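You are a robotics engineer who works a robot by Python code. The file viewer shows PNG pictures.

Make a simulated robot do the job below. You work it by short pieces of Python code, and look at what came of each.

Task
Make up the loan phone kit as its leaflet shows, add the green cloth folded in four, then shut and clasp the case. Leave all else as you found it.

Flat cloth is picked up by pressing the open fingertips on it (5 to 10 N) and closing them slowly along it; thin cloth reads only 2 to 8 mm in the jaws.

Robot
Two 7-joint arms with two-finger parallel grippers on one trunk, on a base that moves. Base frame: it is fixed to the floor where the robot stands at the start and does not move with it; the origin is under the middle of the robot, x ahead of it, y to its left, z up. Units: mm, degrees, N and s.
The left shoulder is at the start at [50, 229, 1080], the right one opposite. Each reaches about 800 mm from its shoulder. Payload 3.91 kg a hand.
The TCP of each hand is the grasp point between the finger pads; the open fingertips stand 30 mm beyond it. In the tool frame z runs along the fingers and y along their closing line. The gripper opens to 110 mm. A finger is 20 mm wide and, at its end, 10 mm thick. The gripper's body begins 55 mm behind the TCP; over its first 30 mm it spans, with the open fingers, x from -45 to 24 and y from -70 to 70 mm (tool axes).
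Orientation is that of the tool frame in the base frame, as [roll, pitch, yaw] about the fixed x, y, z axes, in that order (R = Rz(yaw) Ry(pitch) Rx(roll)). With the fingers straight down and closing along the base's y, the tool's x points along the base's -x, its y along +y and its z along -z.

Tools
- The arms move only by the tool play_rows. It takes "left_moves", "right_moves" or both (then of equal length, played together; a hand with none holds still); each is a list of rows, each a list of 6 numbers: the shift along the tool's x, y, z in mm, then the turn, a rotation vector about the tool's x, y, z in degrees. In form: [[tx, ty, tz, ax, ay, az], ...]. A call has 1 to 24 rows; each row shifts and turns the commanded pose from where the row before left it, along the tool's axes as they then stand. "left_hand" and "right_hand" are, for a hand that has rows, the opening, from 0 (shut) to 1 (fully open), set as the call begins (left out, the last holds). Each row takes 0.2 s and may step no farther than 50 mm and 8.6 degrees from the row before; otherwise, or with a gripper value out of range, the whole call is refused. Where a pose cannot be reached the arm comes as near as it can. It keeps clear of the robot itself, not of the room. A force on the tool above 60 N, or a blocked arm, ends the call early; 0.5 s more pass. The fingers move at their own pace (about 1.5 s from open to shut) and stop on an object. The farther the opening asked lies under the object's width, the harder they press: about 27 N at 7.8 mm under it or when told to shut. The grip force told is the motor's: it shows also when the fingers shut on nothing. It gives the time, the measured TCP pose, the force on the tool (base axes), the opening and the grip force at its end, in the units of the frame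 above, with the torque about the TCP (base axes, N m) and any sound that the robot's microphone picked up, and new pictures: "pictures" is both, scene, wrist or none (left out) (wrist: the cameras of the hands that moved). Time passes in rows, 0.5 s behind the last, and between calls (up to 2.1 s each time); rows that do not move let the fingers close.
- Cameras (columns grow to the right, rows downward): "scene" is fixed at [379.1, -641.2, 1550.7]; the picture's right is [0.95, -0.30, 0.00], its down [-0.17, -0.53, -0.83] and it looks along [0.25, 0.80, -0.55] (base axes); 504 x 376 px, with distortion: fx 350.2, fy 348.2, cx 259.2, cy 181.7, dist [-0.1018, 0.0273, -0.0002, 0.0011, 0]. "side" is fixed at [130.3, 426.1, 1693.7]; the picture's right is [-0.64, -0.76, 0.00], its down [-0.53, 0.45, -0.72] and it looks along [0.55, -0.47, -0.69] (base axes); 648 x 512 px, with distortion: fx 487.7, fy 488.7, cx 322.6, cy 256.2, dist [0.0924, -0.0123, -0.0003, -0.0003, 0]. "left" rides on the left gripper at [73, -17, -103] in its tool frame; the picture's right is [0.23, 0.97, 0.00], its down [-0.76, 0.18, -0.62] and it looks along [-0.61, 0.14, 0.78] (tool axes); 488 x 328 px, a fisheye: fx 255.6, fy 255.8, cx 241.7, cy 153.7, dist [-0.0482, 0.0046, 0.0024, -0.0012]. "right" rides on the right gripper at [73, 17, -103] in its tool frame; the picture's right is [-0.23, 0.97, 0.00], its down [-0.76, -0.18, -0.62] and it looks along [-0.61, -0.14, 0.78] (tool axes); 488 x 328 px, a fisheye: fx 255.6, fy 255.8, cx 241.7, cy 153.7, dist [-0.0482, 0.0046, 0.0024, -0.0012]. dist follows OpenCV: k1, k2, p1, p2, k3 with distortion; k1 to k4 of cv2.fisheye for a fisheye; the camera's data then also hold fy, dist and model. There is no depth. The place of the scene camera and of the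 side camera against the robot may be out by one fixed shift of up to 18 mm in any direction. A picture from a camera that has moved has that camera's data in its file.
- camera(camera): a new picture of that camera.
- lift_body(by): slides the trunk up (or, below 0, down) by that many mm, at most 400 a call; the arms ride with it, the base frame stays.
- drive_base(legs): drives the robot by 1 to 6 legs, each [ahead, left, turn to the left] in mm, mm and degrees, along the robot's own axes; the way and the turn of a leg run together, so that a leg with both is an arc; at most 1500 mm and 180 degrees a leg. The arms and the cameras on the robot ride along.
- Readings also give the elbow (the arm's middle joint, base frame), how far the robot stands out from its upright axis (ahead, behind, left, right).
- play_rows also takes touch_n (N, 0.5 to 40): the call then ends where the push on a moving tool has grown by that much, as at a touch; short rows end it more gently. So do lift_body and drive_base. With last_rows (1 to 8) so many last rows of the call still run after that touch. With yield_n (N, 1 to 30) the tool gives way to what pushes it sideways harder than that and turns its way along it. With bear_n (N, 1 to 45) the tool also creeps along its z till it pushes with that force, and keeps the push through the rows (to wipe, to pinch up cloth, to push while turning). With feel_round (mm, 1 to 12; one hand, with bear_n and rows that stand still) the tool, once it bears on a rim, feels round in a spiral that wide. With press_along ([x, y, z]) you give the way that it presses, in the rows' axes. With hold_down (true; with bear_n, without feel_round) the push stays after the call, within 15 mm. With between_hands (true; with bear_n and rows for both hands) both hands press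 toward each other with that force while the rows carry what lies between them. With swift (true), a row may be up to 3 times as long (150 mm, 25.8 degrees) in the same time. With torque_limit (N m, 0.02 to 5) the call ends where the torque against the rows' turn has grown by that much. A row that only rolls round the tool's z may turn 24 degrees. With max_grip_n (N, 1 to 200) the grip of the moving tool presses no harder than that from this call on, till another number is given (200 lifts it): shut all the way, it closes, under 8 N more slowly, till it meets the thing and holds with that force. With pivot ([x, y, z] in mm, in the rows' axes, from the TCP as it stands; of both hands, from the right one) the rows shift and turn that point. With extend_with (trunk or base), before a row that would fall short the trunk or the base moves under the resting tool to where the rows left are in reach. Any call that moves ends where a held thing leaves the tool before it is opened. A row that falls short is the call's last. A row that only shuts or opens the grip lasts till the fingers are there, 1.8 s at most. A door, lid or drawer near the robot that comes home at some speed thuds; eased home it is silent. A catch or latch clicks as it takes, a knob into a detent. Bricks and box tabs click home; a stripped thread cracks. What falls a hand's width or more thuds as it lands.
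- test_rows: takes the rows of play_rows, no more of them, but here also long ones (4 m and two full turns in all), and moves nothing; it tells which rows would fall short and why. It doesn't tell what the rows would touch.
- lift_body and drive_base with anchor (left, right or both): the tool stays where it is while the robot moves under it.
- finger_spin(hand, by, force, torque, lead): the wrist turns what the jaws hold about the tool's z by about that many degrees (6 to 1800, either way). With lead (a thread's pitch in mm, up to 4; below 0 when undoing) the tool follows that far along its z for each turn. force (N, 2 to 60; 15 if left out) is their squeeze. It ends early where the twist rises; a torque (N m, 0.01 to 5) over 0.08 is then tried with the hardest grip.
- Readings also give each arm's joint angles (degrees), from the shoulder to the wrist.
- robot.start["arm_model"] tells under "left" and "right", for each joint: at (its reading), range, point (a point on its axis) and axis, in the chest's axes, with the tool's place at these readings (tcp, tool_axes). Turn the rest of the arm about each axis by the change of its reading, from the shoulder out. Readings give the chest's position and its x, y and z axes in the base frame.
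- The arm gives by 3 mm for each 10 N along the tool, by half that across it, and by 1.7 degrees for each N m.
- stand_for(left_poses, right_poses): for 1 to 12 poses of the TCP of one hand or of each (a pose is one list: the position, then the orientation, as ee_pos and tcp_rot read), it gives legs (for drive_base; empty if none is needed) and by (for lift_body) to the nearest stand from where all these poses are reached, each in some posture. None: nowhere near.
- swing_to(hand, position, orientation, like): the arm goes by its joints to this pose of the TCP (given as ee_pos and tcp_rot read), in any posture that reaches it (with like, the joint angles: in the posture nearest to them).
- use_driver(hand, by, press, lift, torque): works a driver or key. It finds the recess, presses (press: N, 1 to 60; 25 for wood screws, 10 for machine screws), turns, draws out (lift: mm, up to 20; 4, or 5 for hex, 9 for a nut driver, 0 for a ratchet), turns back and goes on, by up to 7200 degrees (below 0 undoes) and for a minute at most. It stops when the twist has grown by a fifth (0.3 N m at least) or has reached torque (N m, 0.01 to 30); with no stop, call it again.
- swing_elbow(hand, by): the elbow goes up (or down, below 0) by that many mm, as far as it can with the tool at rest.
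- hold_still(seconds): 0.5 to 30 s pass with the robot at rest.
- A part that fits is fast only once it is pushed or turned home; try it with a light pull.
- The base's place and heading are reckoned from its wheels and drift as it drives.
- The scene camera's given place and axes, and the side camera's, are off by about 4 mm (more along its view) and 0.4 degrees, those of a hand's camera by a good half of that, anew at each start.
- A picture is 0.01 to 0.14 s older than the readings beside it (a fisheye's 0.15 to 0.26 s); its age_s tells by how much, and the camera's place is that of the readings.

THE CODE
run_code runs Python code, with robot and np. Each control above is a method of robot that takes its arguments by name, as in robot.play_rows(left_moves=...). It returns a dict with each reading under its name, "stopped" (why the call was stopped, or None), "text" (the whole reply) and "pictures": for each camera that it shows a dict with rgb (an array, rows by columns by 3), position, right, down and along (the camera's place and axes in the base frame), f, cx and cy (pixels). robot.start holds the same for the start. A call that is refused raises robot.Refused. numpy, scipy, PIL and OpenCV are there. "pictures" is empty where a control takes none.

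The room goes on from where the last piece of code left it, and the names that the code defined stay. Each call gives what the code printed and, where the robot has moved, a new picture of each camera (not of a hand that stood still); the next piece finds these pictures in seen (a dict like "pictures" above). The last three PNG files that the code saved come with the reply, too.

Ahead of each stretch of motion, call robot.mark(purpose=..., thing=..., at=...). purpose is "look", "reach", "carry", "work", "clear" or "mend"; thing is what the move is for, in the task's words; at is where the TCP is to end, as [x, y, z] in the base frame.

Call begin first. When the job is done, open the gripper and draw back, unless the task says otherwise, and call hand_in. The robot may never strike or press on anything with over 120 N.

Request:
begin()

```text
The code runs in /workdir/runs/start0.
time_s: 0.0
left_ee_pos: [525.4, 232.7, 1017.7]
left_tcp_rot: [-180.0, 0.0, -179.9]
left_ft_force: [0.3, 0.0, 0.7]
left_torque: [0.01, -0.02, -0.02]
left_opening: 110.2
left_gripper_force: 0.0
left_joint angles: [88.3, 36.9, -63.2, 80.6, 84.0, -115.2, 42.1]
left_elbow: [311.4, 401.0, 1081.8]
right_ee_pos: [400.1, -114.4, 997.1]
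right_tcp_rot: [179.9, 0.0, 180.0]
right_ft_force: [0.1, -0.1, -0.5]
right_torque: [0.0, -0.02, -0.05]
right_opening: 110.1
right_gripper_force: 0.1
right_joint angles: [96.1, 35.3, -76.9, 109.7, -79.5, 103.8, -103.7]
right_elbow: [309.4, -392.6, 1113.9]
trunk travel left (down, up): [-300.0, 203.0]
robot x, y, heading: [0.3, -2.2, 0.3]
stands out: [573.0, 295.0, 474.0, 455.0]
chest position: [0.6, 0.2, 1080.0]
chest axes: [[1.0, 0.0, 0.0], [0.0, 1.0, 0.0], [0.0, 0.0, 1.0]]
at 0 s; pictures: scene, right, left, side
```

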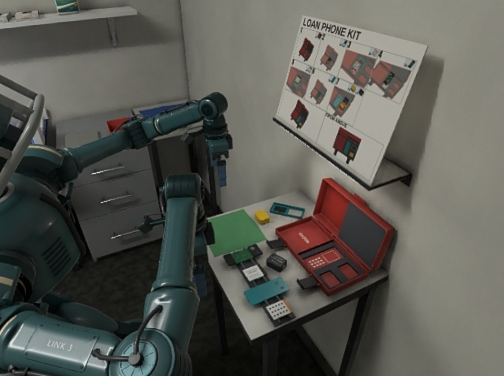

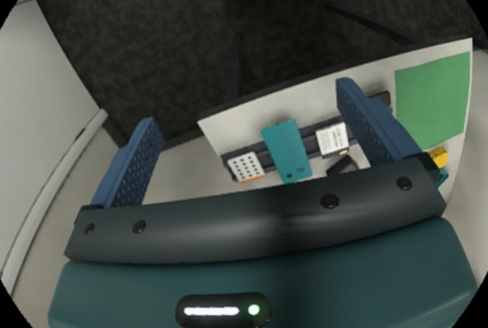

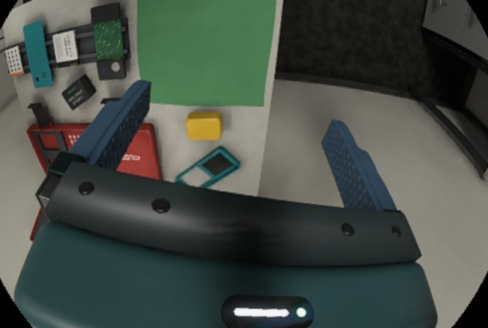

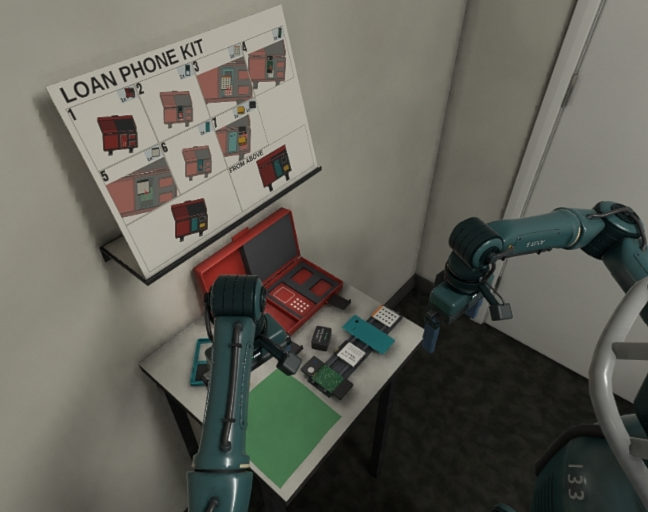

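```python
import numpy as np, cv2
from PIL import Image
print(robot.start.keys())
for k,v in robot.start['pictures'].items():
    print(k, {a:(b if a!='rgb' else b.shape) for a,b in v.items()})
print(robot.start['arm_model'])
def crop(p,box,s,name):
    im=Image.fromarray(np.asarray(p['rgb'] if isinstance(p,dict) else p).astype(np.uint8)).crop(box)
    im=im.resize((int(im.width*s),int(im.height*s)),Image.LANCZOS); im.save(name); return im
P=robot.start['pictures']
crop(P['side'],(40,0,340,290),4,'a.png')
crop(P['side'],(130,190,440,510),4,'b.png')
crop(P['scene'],(190,0,450,350),4,'c.png')
```

```text
dict_keys(['stopped', 'text', 'time_s', 'left_ee_pos', 'left_tcp_rot', 'left_ft_force', 'left_torque', 'left_opening', 'left_gripper_force', 'left_joint angles', 'left_elbow', 'right_ee_pos', 'right_tcp_rot', 'right_ft_force', 'right_torque', 'right_opening', 'right_gripper_force', 'right_joint angles', 'right_elbow', 'trunk travel left (down, up)', 'robot x, y, heading', 'stands out', 'chest position', 'chest axes', 'pictures', 'arm_model'])
scene {'position': array([ 379.1, -641.2, 1550.7]), 'right': array([ 0.9537, -0.3007,  0.    ]), 'down': array([-0.1656, -0.5253, -0.8347]), 'along': array([ 0.251 ,  0.7961, -0.5507]), 'f': 350.2, 'cx': 259.2, 'cy': 181.7, 'fy': 348.2, 'dist': array([-0.1018,  0.0273, -0.0002,  0.0011,  0.    ]), 'model': 'radial', 'age_s': 0.036, 'rgb': (376, 504, 3)}
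right {'position': array([ 327.6,  -98.6, 1100.7]), 'right': array([ 2.269e-01,  9.739e-01, -4.000e-04]), 'down': array([ 0.761 , -0.177 ,  0.6242]), 'along': array([ 0.6079, -0.1419, -0.7813]), 'f': 255.6, 'cx': 241.7, 'cy': 153.7, 'fy': 255.8, 'dist': array([-0.0482,  0.0046,  0.0024, -0.0012]), 'model': 'fisheye', 'age_s': 0.196, 'rgb': (328, 488, 3)}
left {'position': array([ 450.7,  216. , 1118.7]), 'right': array([-2.255e-01,  9.742e-01,  2.000e-04]), 'down': array([0.7627, 0.1763, 0.6222]), 'along': array([ 0.6062,  0.1405, -0.7828]), 'f': 255.6, 'cx': 241.7, 'cy': 153.7, 'fy': 255.8, 'dist': array([-0.0482,  0.0046,  0.0024, -0.0012]), 'model': 'fisheye', 'age_s': 0.219, 'rgb': (328, 488, 3)}
side {'position': array([ 130.3,  426.1, 1693.7]), 'right': array([-0.6448, -0.7643,  0.    ]), 'down': array([-0.5296,  0.4467, -0.7211]), 'along': array([ 0.5512, -0.465 , -0.6928]), 'f': 487.7, 'cx': 322.6, 'cy': 256.2, 'fy': 488.7, 'dist': array([ 0.0924, -0.0123, -0.0003, -0.0003,  0.    ]), 'model': 'radial', 'age_s': 0.038, 'rgb': (512, 648, 3)}
{'left': {'at': [88.25, 36.87, -63.16, 80.62, 83.99, -115.17, 42.08], 'range': [[-66.0, 170.0], [-23.0, 147.0], [-147.0, 147.0], [2.0, 144.0], [-164.0, 164.0], [-115.0, 115.0], [-172.0, 172.0]], 'point': [[50.0, 164.6, 0.0], [50.0, 229.0, 0.0], [124.4, 284.8, -2.3], [308.9, 400.7, 1.1], [387.3, 356.7, 40.1], [524.4, 233.0, 126.8], [524.4, 233.0, 71.8]], 'axis': [[0.0, -1.0, 0.0], [0.0305, 0.0, 0.9995], [-0.7996, -0.6, 0.0244], [0.2436, -0.3612, -0.9001], [-0.6719, 0.6064, -0.4252], [-0.67, -0.7423, 0.0003], [0.0002, 0.0002, 1.0]], 'slides': [False, False, False, False, False, False, False], 'tcp': [524.4, 233.0, -63.2], 'tool_axes': [[-1.0, -0.0002, 0.0002], [-0.0002, 1.0, -0.0002], [-0.0002, -0.0002, -1.0]]}, 'right': {'at':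 [96.09, 35.26, -76.94, 109.66, -79.5, 103.82, -103.73], 'range': [[-66.0, 170.0], [-23.0, 147.0], [-147.0, 147.0], [2.0, 144.0], [-164.0, 164.0], [-115.0, 115.0], [-172.0, 172.0]], 'point': [[50.0, -164.6, 0.0], [50.0, -229.0, 0.0], [125.5, -282.7, 8.1], [312.4, -392.0, 32.5], [353.5, -307.0, 59.0], [400.6, -114.6, 107.7], [400.6, -114.6, 52.7]], 'axis': [[0.0, -1.0, 0.0], [0.106, 0.0, -0.9944], [0.8119, -0.5773, 0.0866], [-0.233, -0.1846, 0.9548], [0.2309, 0.9433, 0.2387], [-0.9713, 0.2378, -0.0003], [0.0002, -0.0002, -1.0]], 'slides': [False, False, False, False, False, False, False], 'tcp': [400.6, -114.6, -82.3], 'tool_axes': [[-1.0, 0.0005, -0.0002], [0.0005, 1.0, -0.0002], [0.0002, -0.0002, -1.0]]}}
at 0 s; pictures: a.png, b.png, c.png
```

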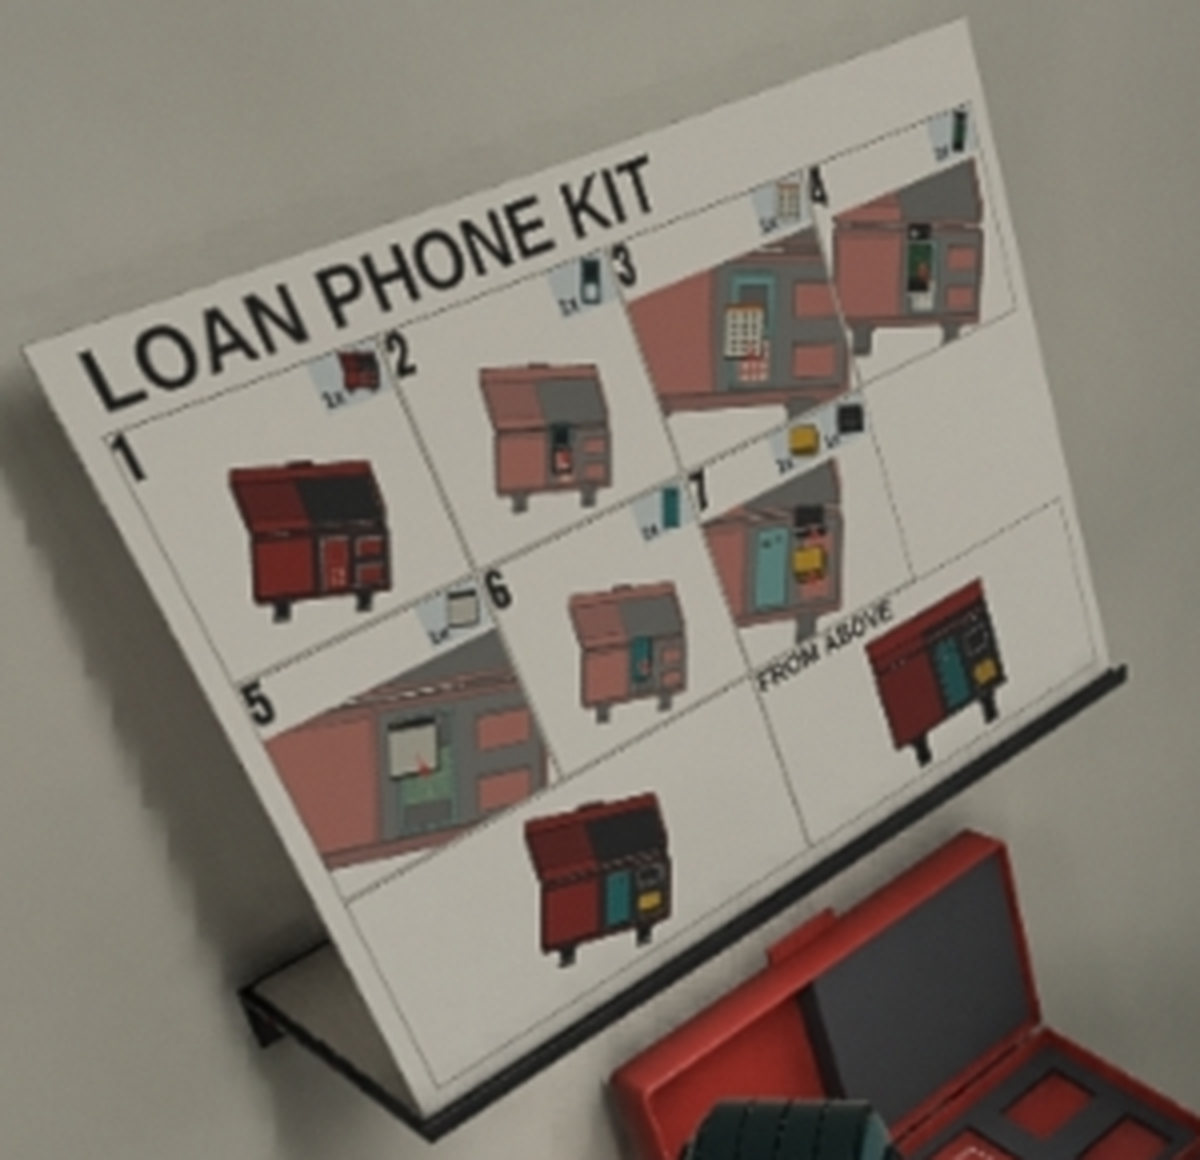

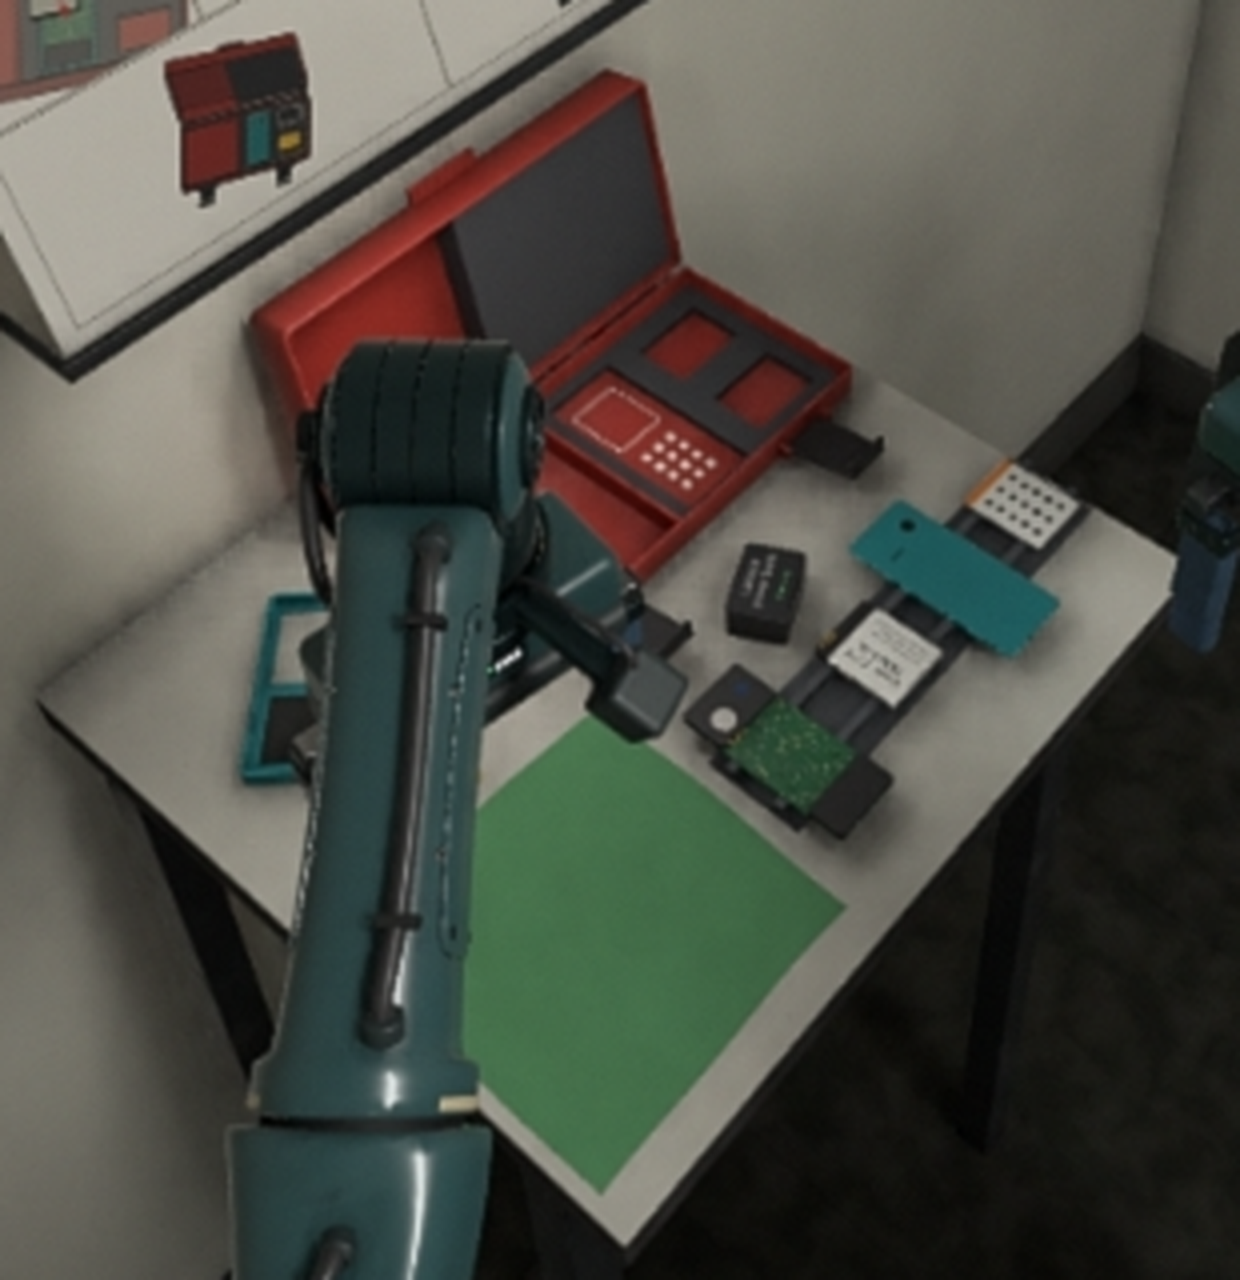

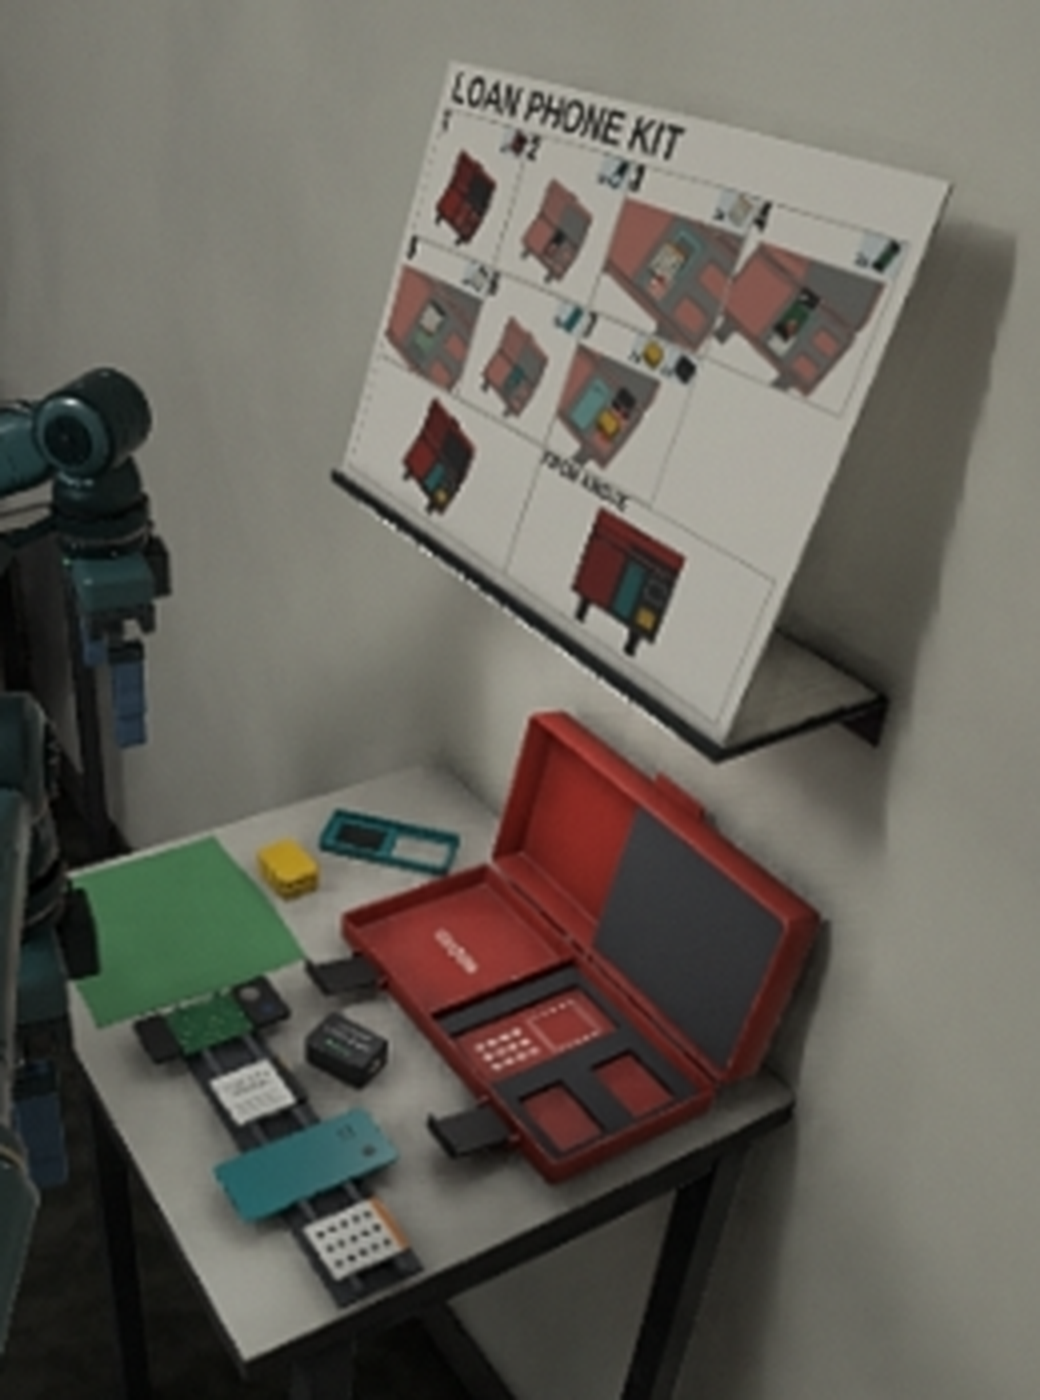

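```python
from scipy.spatial.transform import Rotation as Rot
def getpic(cam,n=1):
    acc=None
    for i in range(n):
        r=robot.camera(camera=cam); p=r['pictures'][cam]
        a=np.asarray(p['rgb']).astype(np.float32)
        acc=a if acc is None else acc+a
    p=dict(p); p['rgb']=acc/n
    return p
def KD(p):
    return np.array([[p['f'],0,p['cx']],[0,p['fy'],p['cy']],[0,0,1.]]),np.array(p['dist'],float)
def Rc(p):
    R=np.array([p['right'],p['down'],p['along']],float).T
    u,s,vt=np.linalg.svd(R); return u@vt
def ray(p,uv):
    K,D=KD(p); uv=np.array(uv,float).reshape(-1,1,2)
    n=cv2.fisheye.undistortPoints(uv,K,D) if p['model']=='fisheye' else cv2.undistortPointsIter(uv,K,D,None,None,(3,50,1e-9))
    n=n.reshape(-1,2); d=np.c_[n,np.ones(len(n))]@Rc(p).T
    return d/np.linalg.norm(d,axis=1,keepdims=True)
def proj(p,X):
    K,D=KD(p); X=np.array(X,float).reshape(-1,3)
    c=(X-p['position'])@Rc(p)
    if p['model']=='fisheye':
        r=np.hypot(c[:,0],c[:,1]); th=np.arctan2(r,c[:,2])
        td=th*(1+D[0]*th**2+D[1]*th**4+D[2]*th**6+D[3]*th**8)
        s=td/np.maximum(r,1e-9)
        return np.c_[K[0,0]*c[:,0]*s+K[0,2],K[1,1]*c[:,1]*s+K[1,2]]
    x=c[:,0]/c[:,2];y=c[:,1]/c[:,2];r2=x*x+y*y
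    k=1+D[0]*r2+D[1]*r2**2+D[4]*r2**3
    xd=x*k+2*D[2]*x*y+D[3]*(r2+2*x*x); yd=y*k+D[2]*(r2+2*y*y)+2*D[3]*x*y
    return np.c_[K[0,0]*xd+K[0,2],K[1,1]*yd+K[1,2]]
def onz(p,uv,z):
    d=ray(p,uv); t=(z-p['position'][2])/d[:,2]
    return p['position']+d*t[:,None]
def tri(obs):
    A=np.zeros((3,3));b=np.zeros(3);L=[]
    for p,uv in obs:
        d=ray(p,uv)[0];M=np.eye(3)-np.outer(d,d);A+=M;b+=M@p['position'];L.append((M,p['position']))
    X=np.linalg.solve(A,b)
    return X,[round(float(np.linalg.norm(M@(X-c))),1) for M,c in L]
def planeview(p,o,ex,ey,w,h,s):
    # image whose columns run along ex, rows along ey, from o; s px per mm
    u,v=np.meshgrid(np.arange(int(w*s))/s,np.arange(int(h*s))/s)
    X=np.array(o)+u[...,None]*np.array(ex)+v[...,None]*np.array(ey)
    uv=proj(p,X.reshape(-1,3)).reshape(u.shape+(2,)).astype(np.float32)
    return np.clip(cv2.remap(np.asarray(p['rgb'],np.float32),uv[...,0],uv[...,1],cv2.INTER_CUBIC),0,255).astype(np.uint8)
def top(p,x0,x1,y0,y1,z,s,name=None,grid=50,gain=1.0):
    # view from above: up = +x, left = +y
    im=planeview(p,[x1,y1,z],[0,-1,0],[-1,0,0],y1-y0,x1-x0,s)
    im=np.ascontiguousarray(np.clip(im.astype(np.float32)*gain,0,255).astype(np.uint8))
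    if grid:
        for x in np.arange(np.ceil(x0/grid)*grid,x1,grid):
            r=int(round((x1-x)*s)); cv2.line(im,(0,r),(10,r),(255,255,0),1); cv2.putText(im,str(int(x)),(12,r+4),0,0.4,(255,255,0),1)
            for y in np.arange(np.ceil(y0/grid)*grid,y1,grid):
                c=int(round((y1-y)*s)); cv2.drawMarker(im,(c,r),(255,255,0),cv2.MARKER_CROSS,5,1)
        for y in np.arange(np.ceil(y0/grid)*grid,y1,grid):
            c=int(round((y1-y)*s)); cv2.line(im,(c,0),(c,10),(255,255,0),1); cv2.putText(im,str(int(y)),(c-12,22),0,0.4,(255,255,0),1)
    if name: Image.fromarray(im).save(name)
    return im
S0={c:getpic(c,8) for c in ['scene','side','left','right']}
# leaflet corners
sd=lambda u,v:(40+u/4-0.375,v/4-0.375)
sc=lambda u,v:(190+u/4-0.375,v/4-0.375)
sb=lambda u,v:(130+u/4-0.375,190+v/4-0.375)
C=[]
for a,b in [((22,347),(449,60)),((967,17),(953,181)),((1108,665),(733,740)),((425,1115),(343,470))]:
    X,e=tri([(S0['side'],sd(*a)),(S0['scene'],sc(*b))]);C.append(X);print(X.round(1),e)
for nm,a,b in [('table far left',(38,695),(425,765)),('table near right',(1190,575),(247,1360)),('cloth near right',(847,907),(97,1028)),('cloth far right',(598,712),(305,958)),('case near right',(852,368),(553,1160)),('lid top right',(640,82),(790,920))]:
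    X,e=tri([(S0['side'],sb(*a)),(S0['scene'],sc(*b))]);print(nm,X.round(1),e)
ex=C[1]-C[0];w=np.linalg.norm(ex);ex/=w;ey=C[3]-C[0];h=np.linalg.norm(ey);ey/=h
print(w,h)
Image.fromarray(planeview(S0['side'],C[0],ex,ey,w,h,2.6)).save('a.png')
Image.fromarray(planeview(S0['scene'],C[0],ex,ey,w,h,2.6)).save('b.png')
```

```text
[ 798.3  305.7 1417.8] [2.3, 2.3]
[ 871.6 -106.9 1417. ] [3.1, 3.1]
[ 799.5 -119.9 1128.1] [3.9, 3.9]
[ 723.5  292.6 1129.4] [2.2, 2.2]
table far left [832.6 336.3 807. ] [2.9, 2.9]
table near right [ 499.4 -193.   798.9] [1.9, 1.9]
cloth near right [470.6  92.1 806.7] [0.9, 0.9]
cloth far right [638.9 119.1 805.2] [1.8, 1.8]
case near right [ 721.7 -134.7  828.6] [2.1, 2.1]
lid top right [ 886.  -106.3  964.7] [2.6, 2.6]
419.0580456513125 298.16548479174446
at 0 s; pictures: a.png, b.png
```

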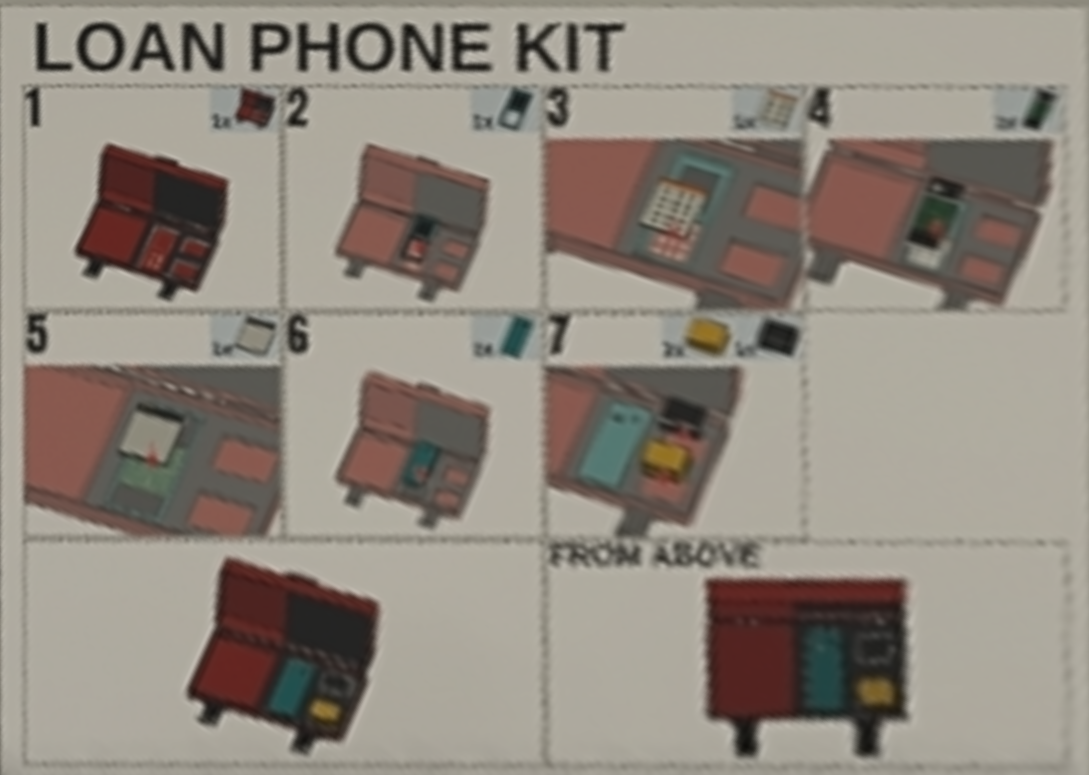

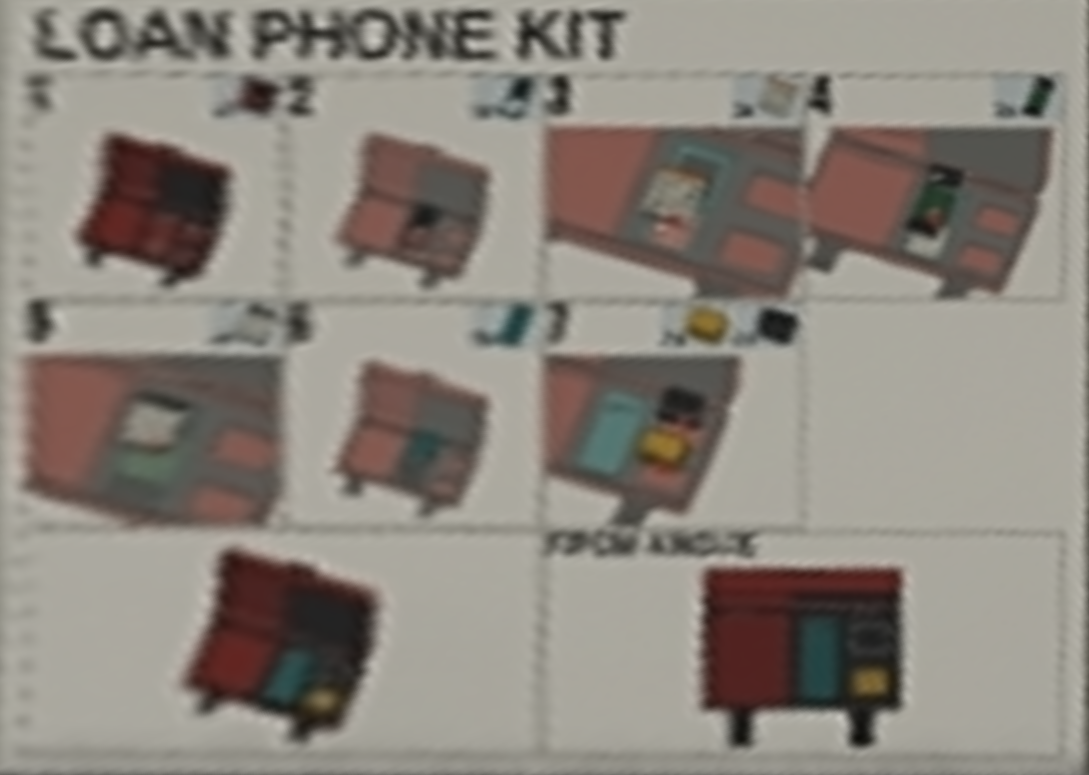

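```python
top(S0['side'],420,920,-220,370,805,2.0,'a.png',gain=1.3)
top(S0['scene'],420,920,-220,370,805,2.0,'b.png',gain=1.3)
top(S0['left'],420,920,-220,370,805,2.0,'c.png',gain=1.3)
```

```text
at 0 s; pictures: a.png, b.png, c.png
```

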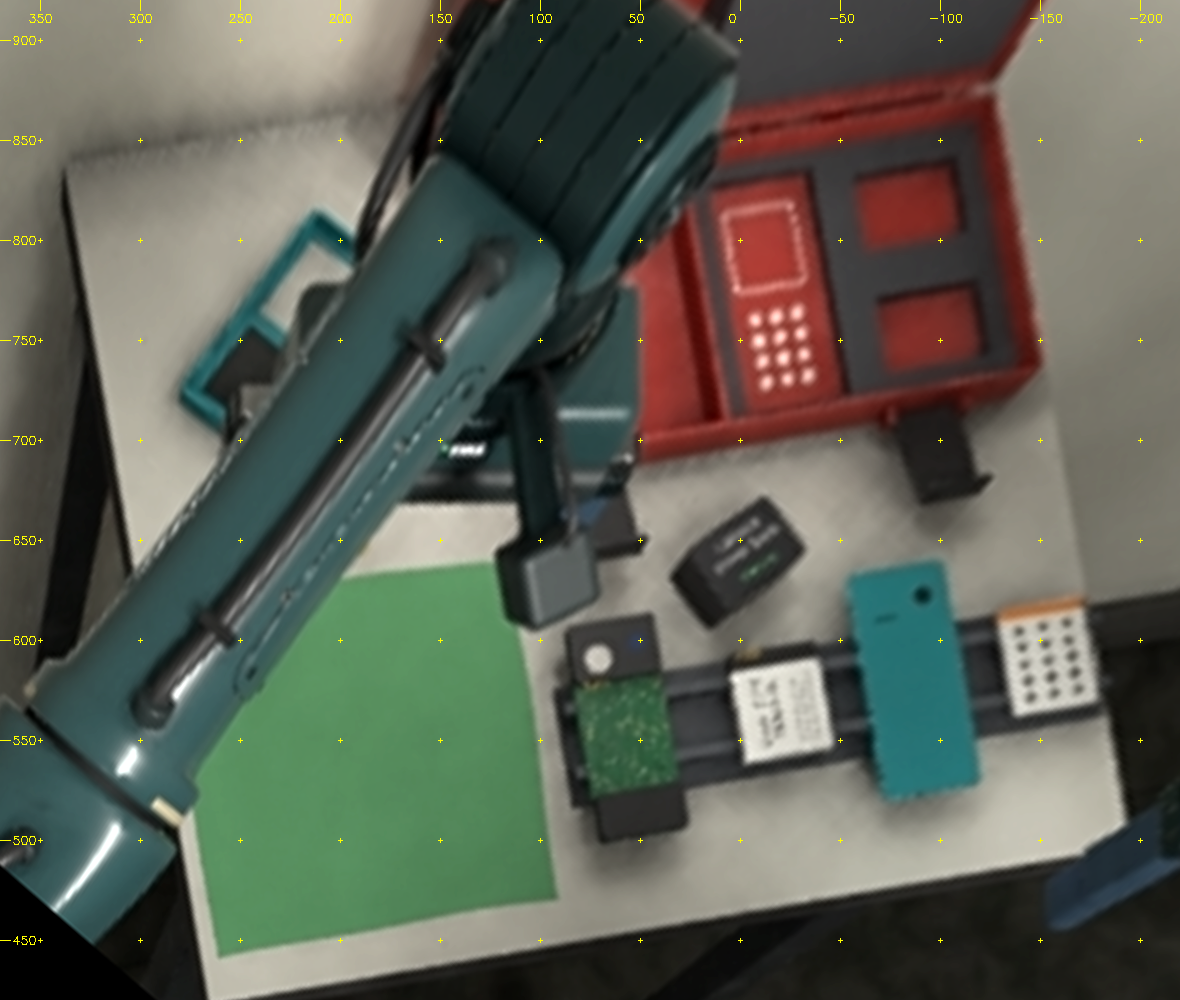

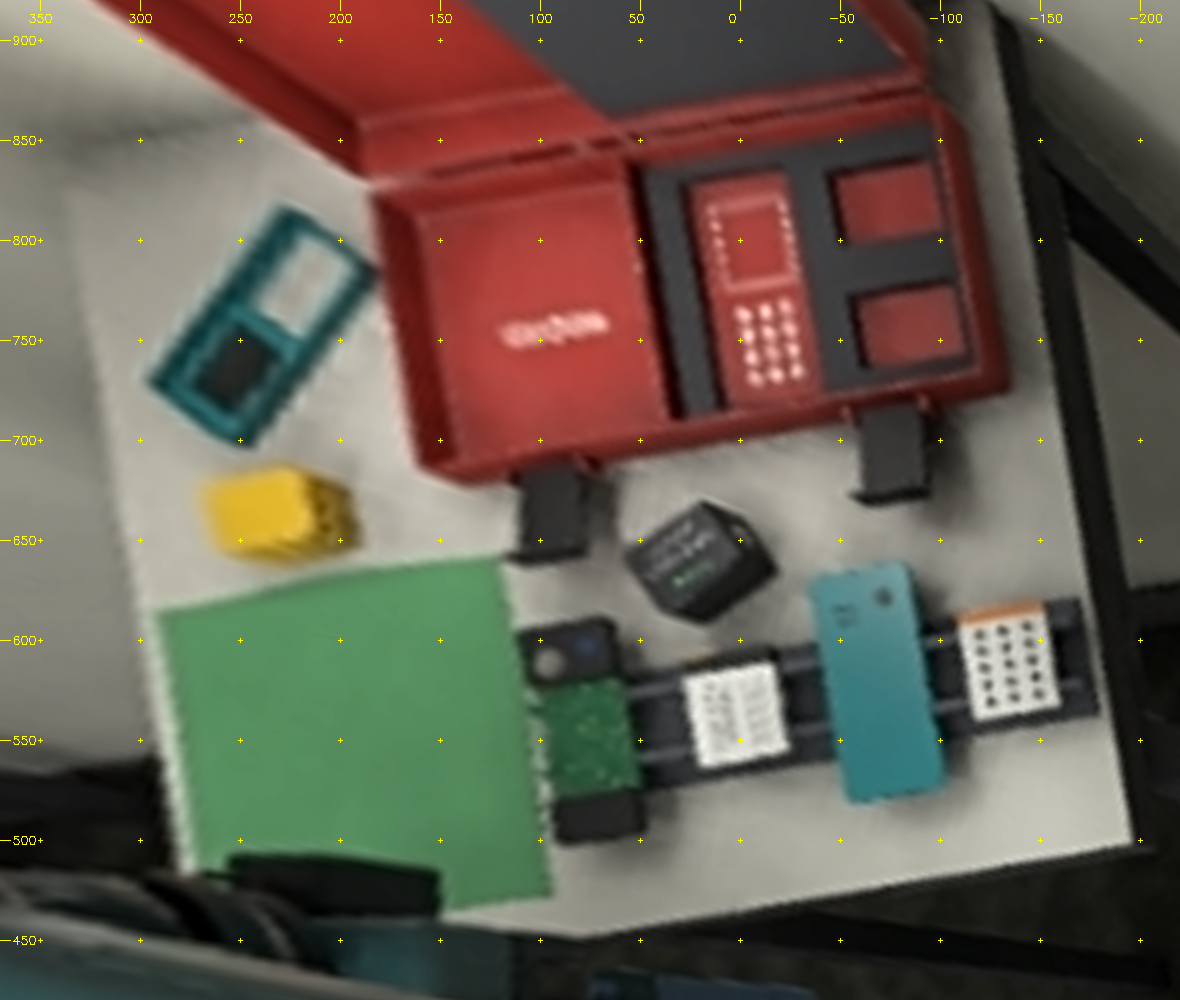

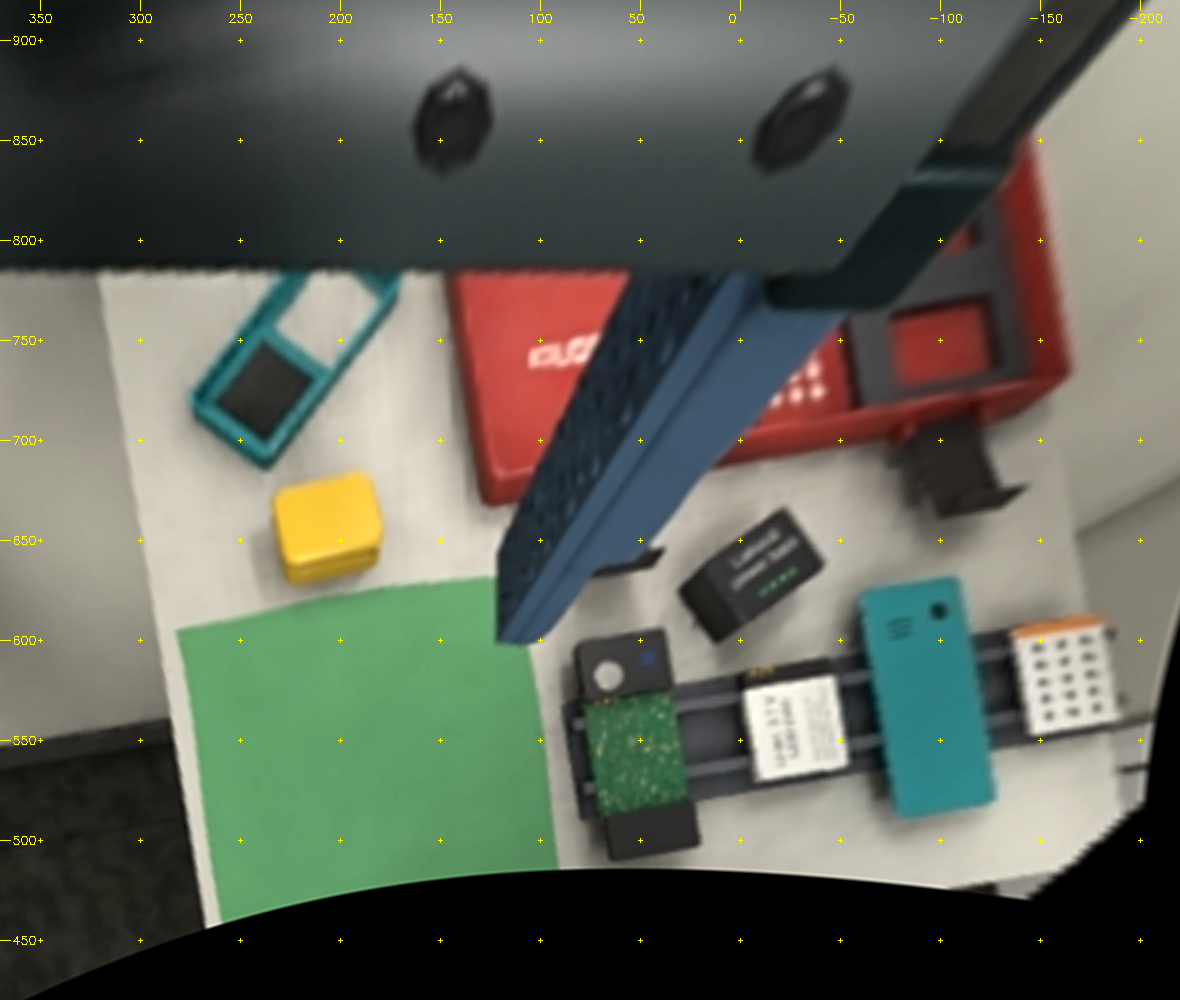

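```python
top(S0['right'],420,720,-220,370,815,2.0,'a.png',gain=1.3)
Image.fromarray(np.clip(planeview(S0['side'],C[0]+ex*105+ey*28,ex,ey,315,100,5.0)*1.35,0,255).astype(np.uint8)).save('b.png')
Image.fromarray(np.clip(planeview(S0['side'],C[0]+ex*5+ey*115,ex,ey,315,100,5.0)*1.35,0,255).astype(np.uint8)).save('c.png')
```

```text
at 0 s; pictures: a.png, b.png, c.png
```

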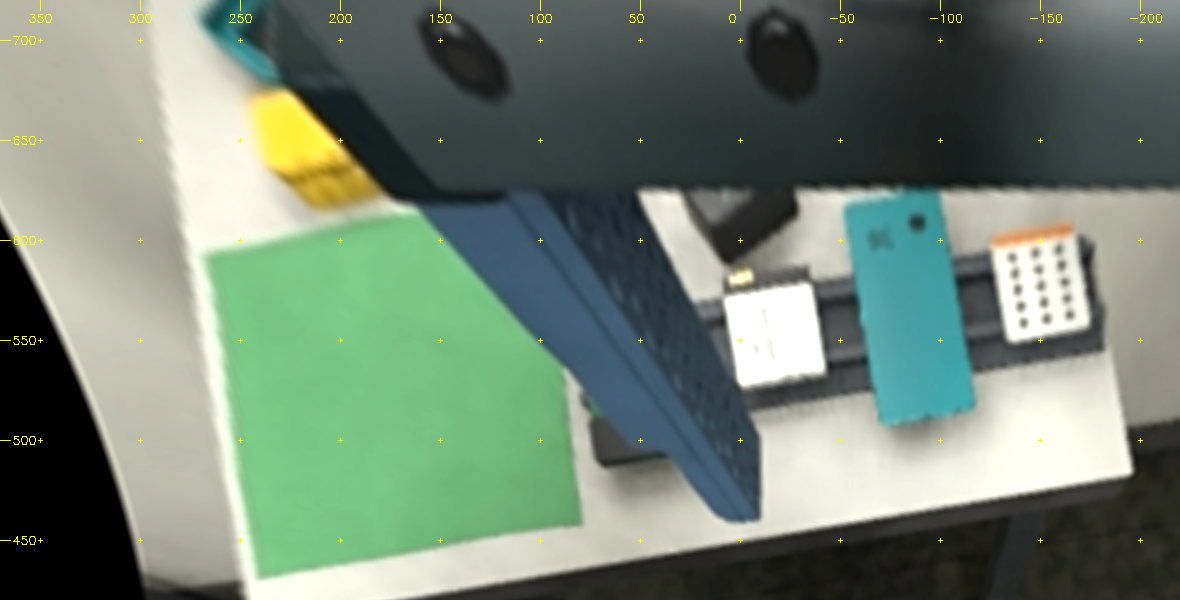

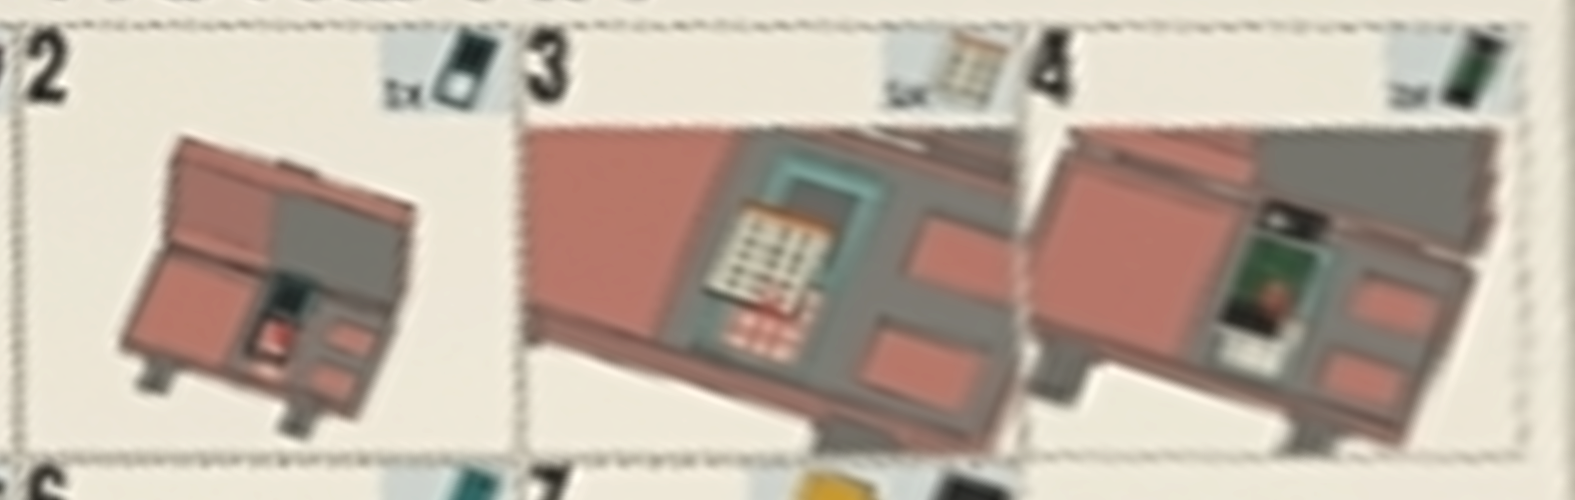

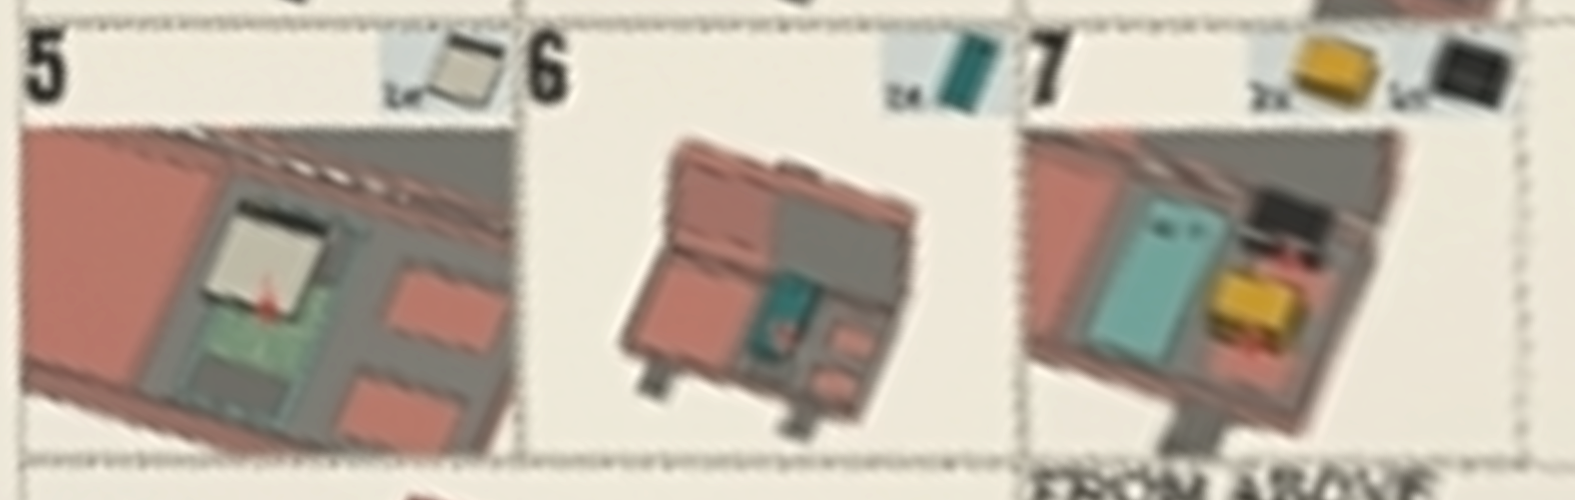

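```python
def cropg(p,box,s,name,gain=1.0,gamma=1.0,step=10):
    a=np.clip(((np.asarray(p['rgb'],np.float32)/255)**gamma)*255*gain,0,255).astype(np.uint8)
    x0,y0,x1,y1=box
    im=cv2.resize(a[y0:y1,x0:x1],None,fx=s,fy=s,interpolation=cv2.INTER_CUBIC)
    if step:
        for u in range(int(np.ceil(x0/step))*step,x1,step):
            c=int(round((u-x0+.5)*s-.5)); cv2.line(im,(c,0),(c,8),(255,255,0),1)
            if u%(2*step)==0: cv2.putText(im,str(u),(c-12,20),0,0.4,(255,255,0),1)
        for v in range(int(np.ceil(y0/step))*step,y1,step):
            r=int(round((v-y0+.5)*s-.5)); cv2.line(im,(0,r),(8,r),(255,255,0),1)
            if v%(2*step)==0: cv2.putText(im,str(v),(10,r+4),0,0.4,(255,255,0),1)
    if name: Image.fromarray(im).save(name)
    return im
cropg(S0['scene'],(190,160,420,376),6,'a.png',gamma=0.65)
cropg(S0['side'],(330,190,648,512),4,'b.png',gamma=0.6)
cropg(S0['left'],(0,0,290,200),5,'c.png',gamma=0.8)
```

```text
at 0 s; pictures: a.png, b.png, c.png
```

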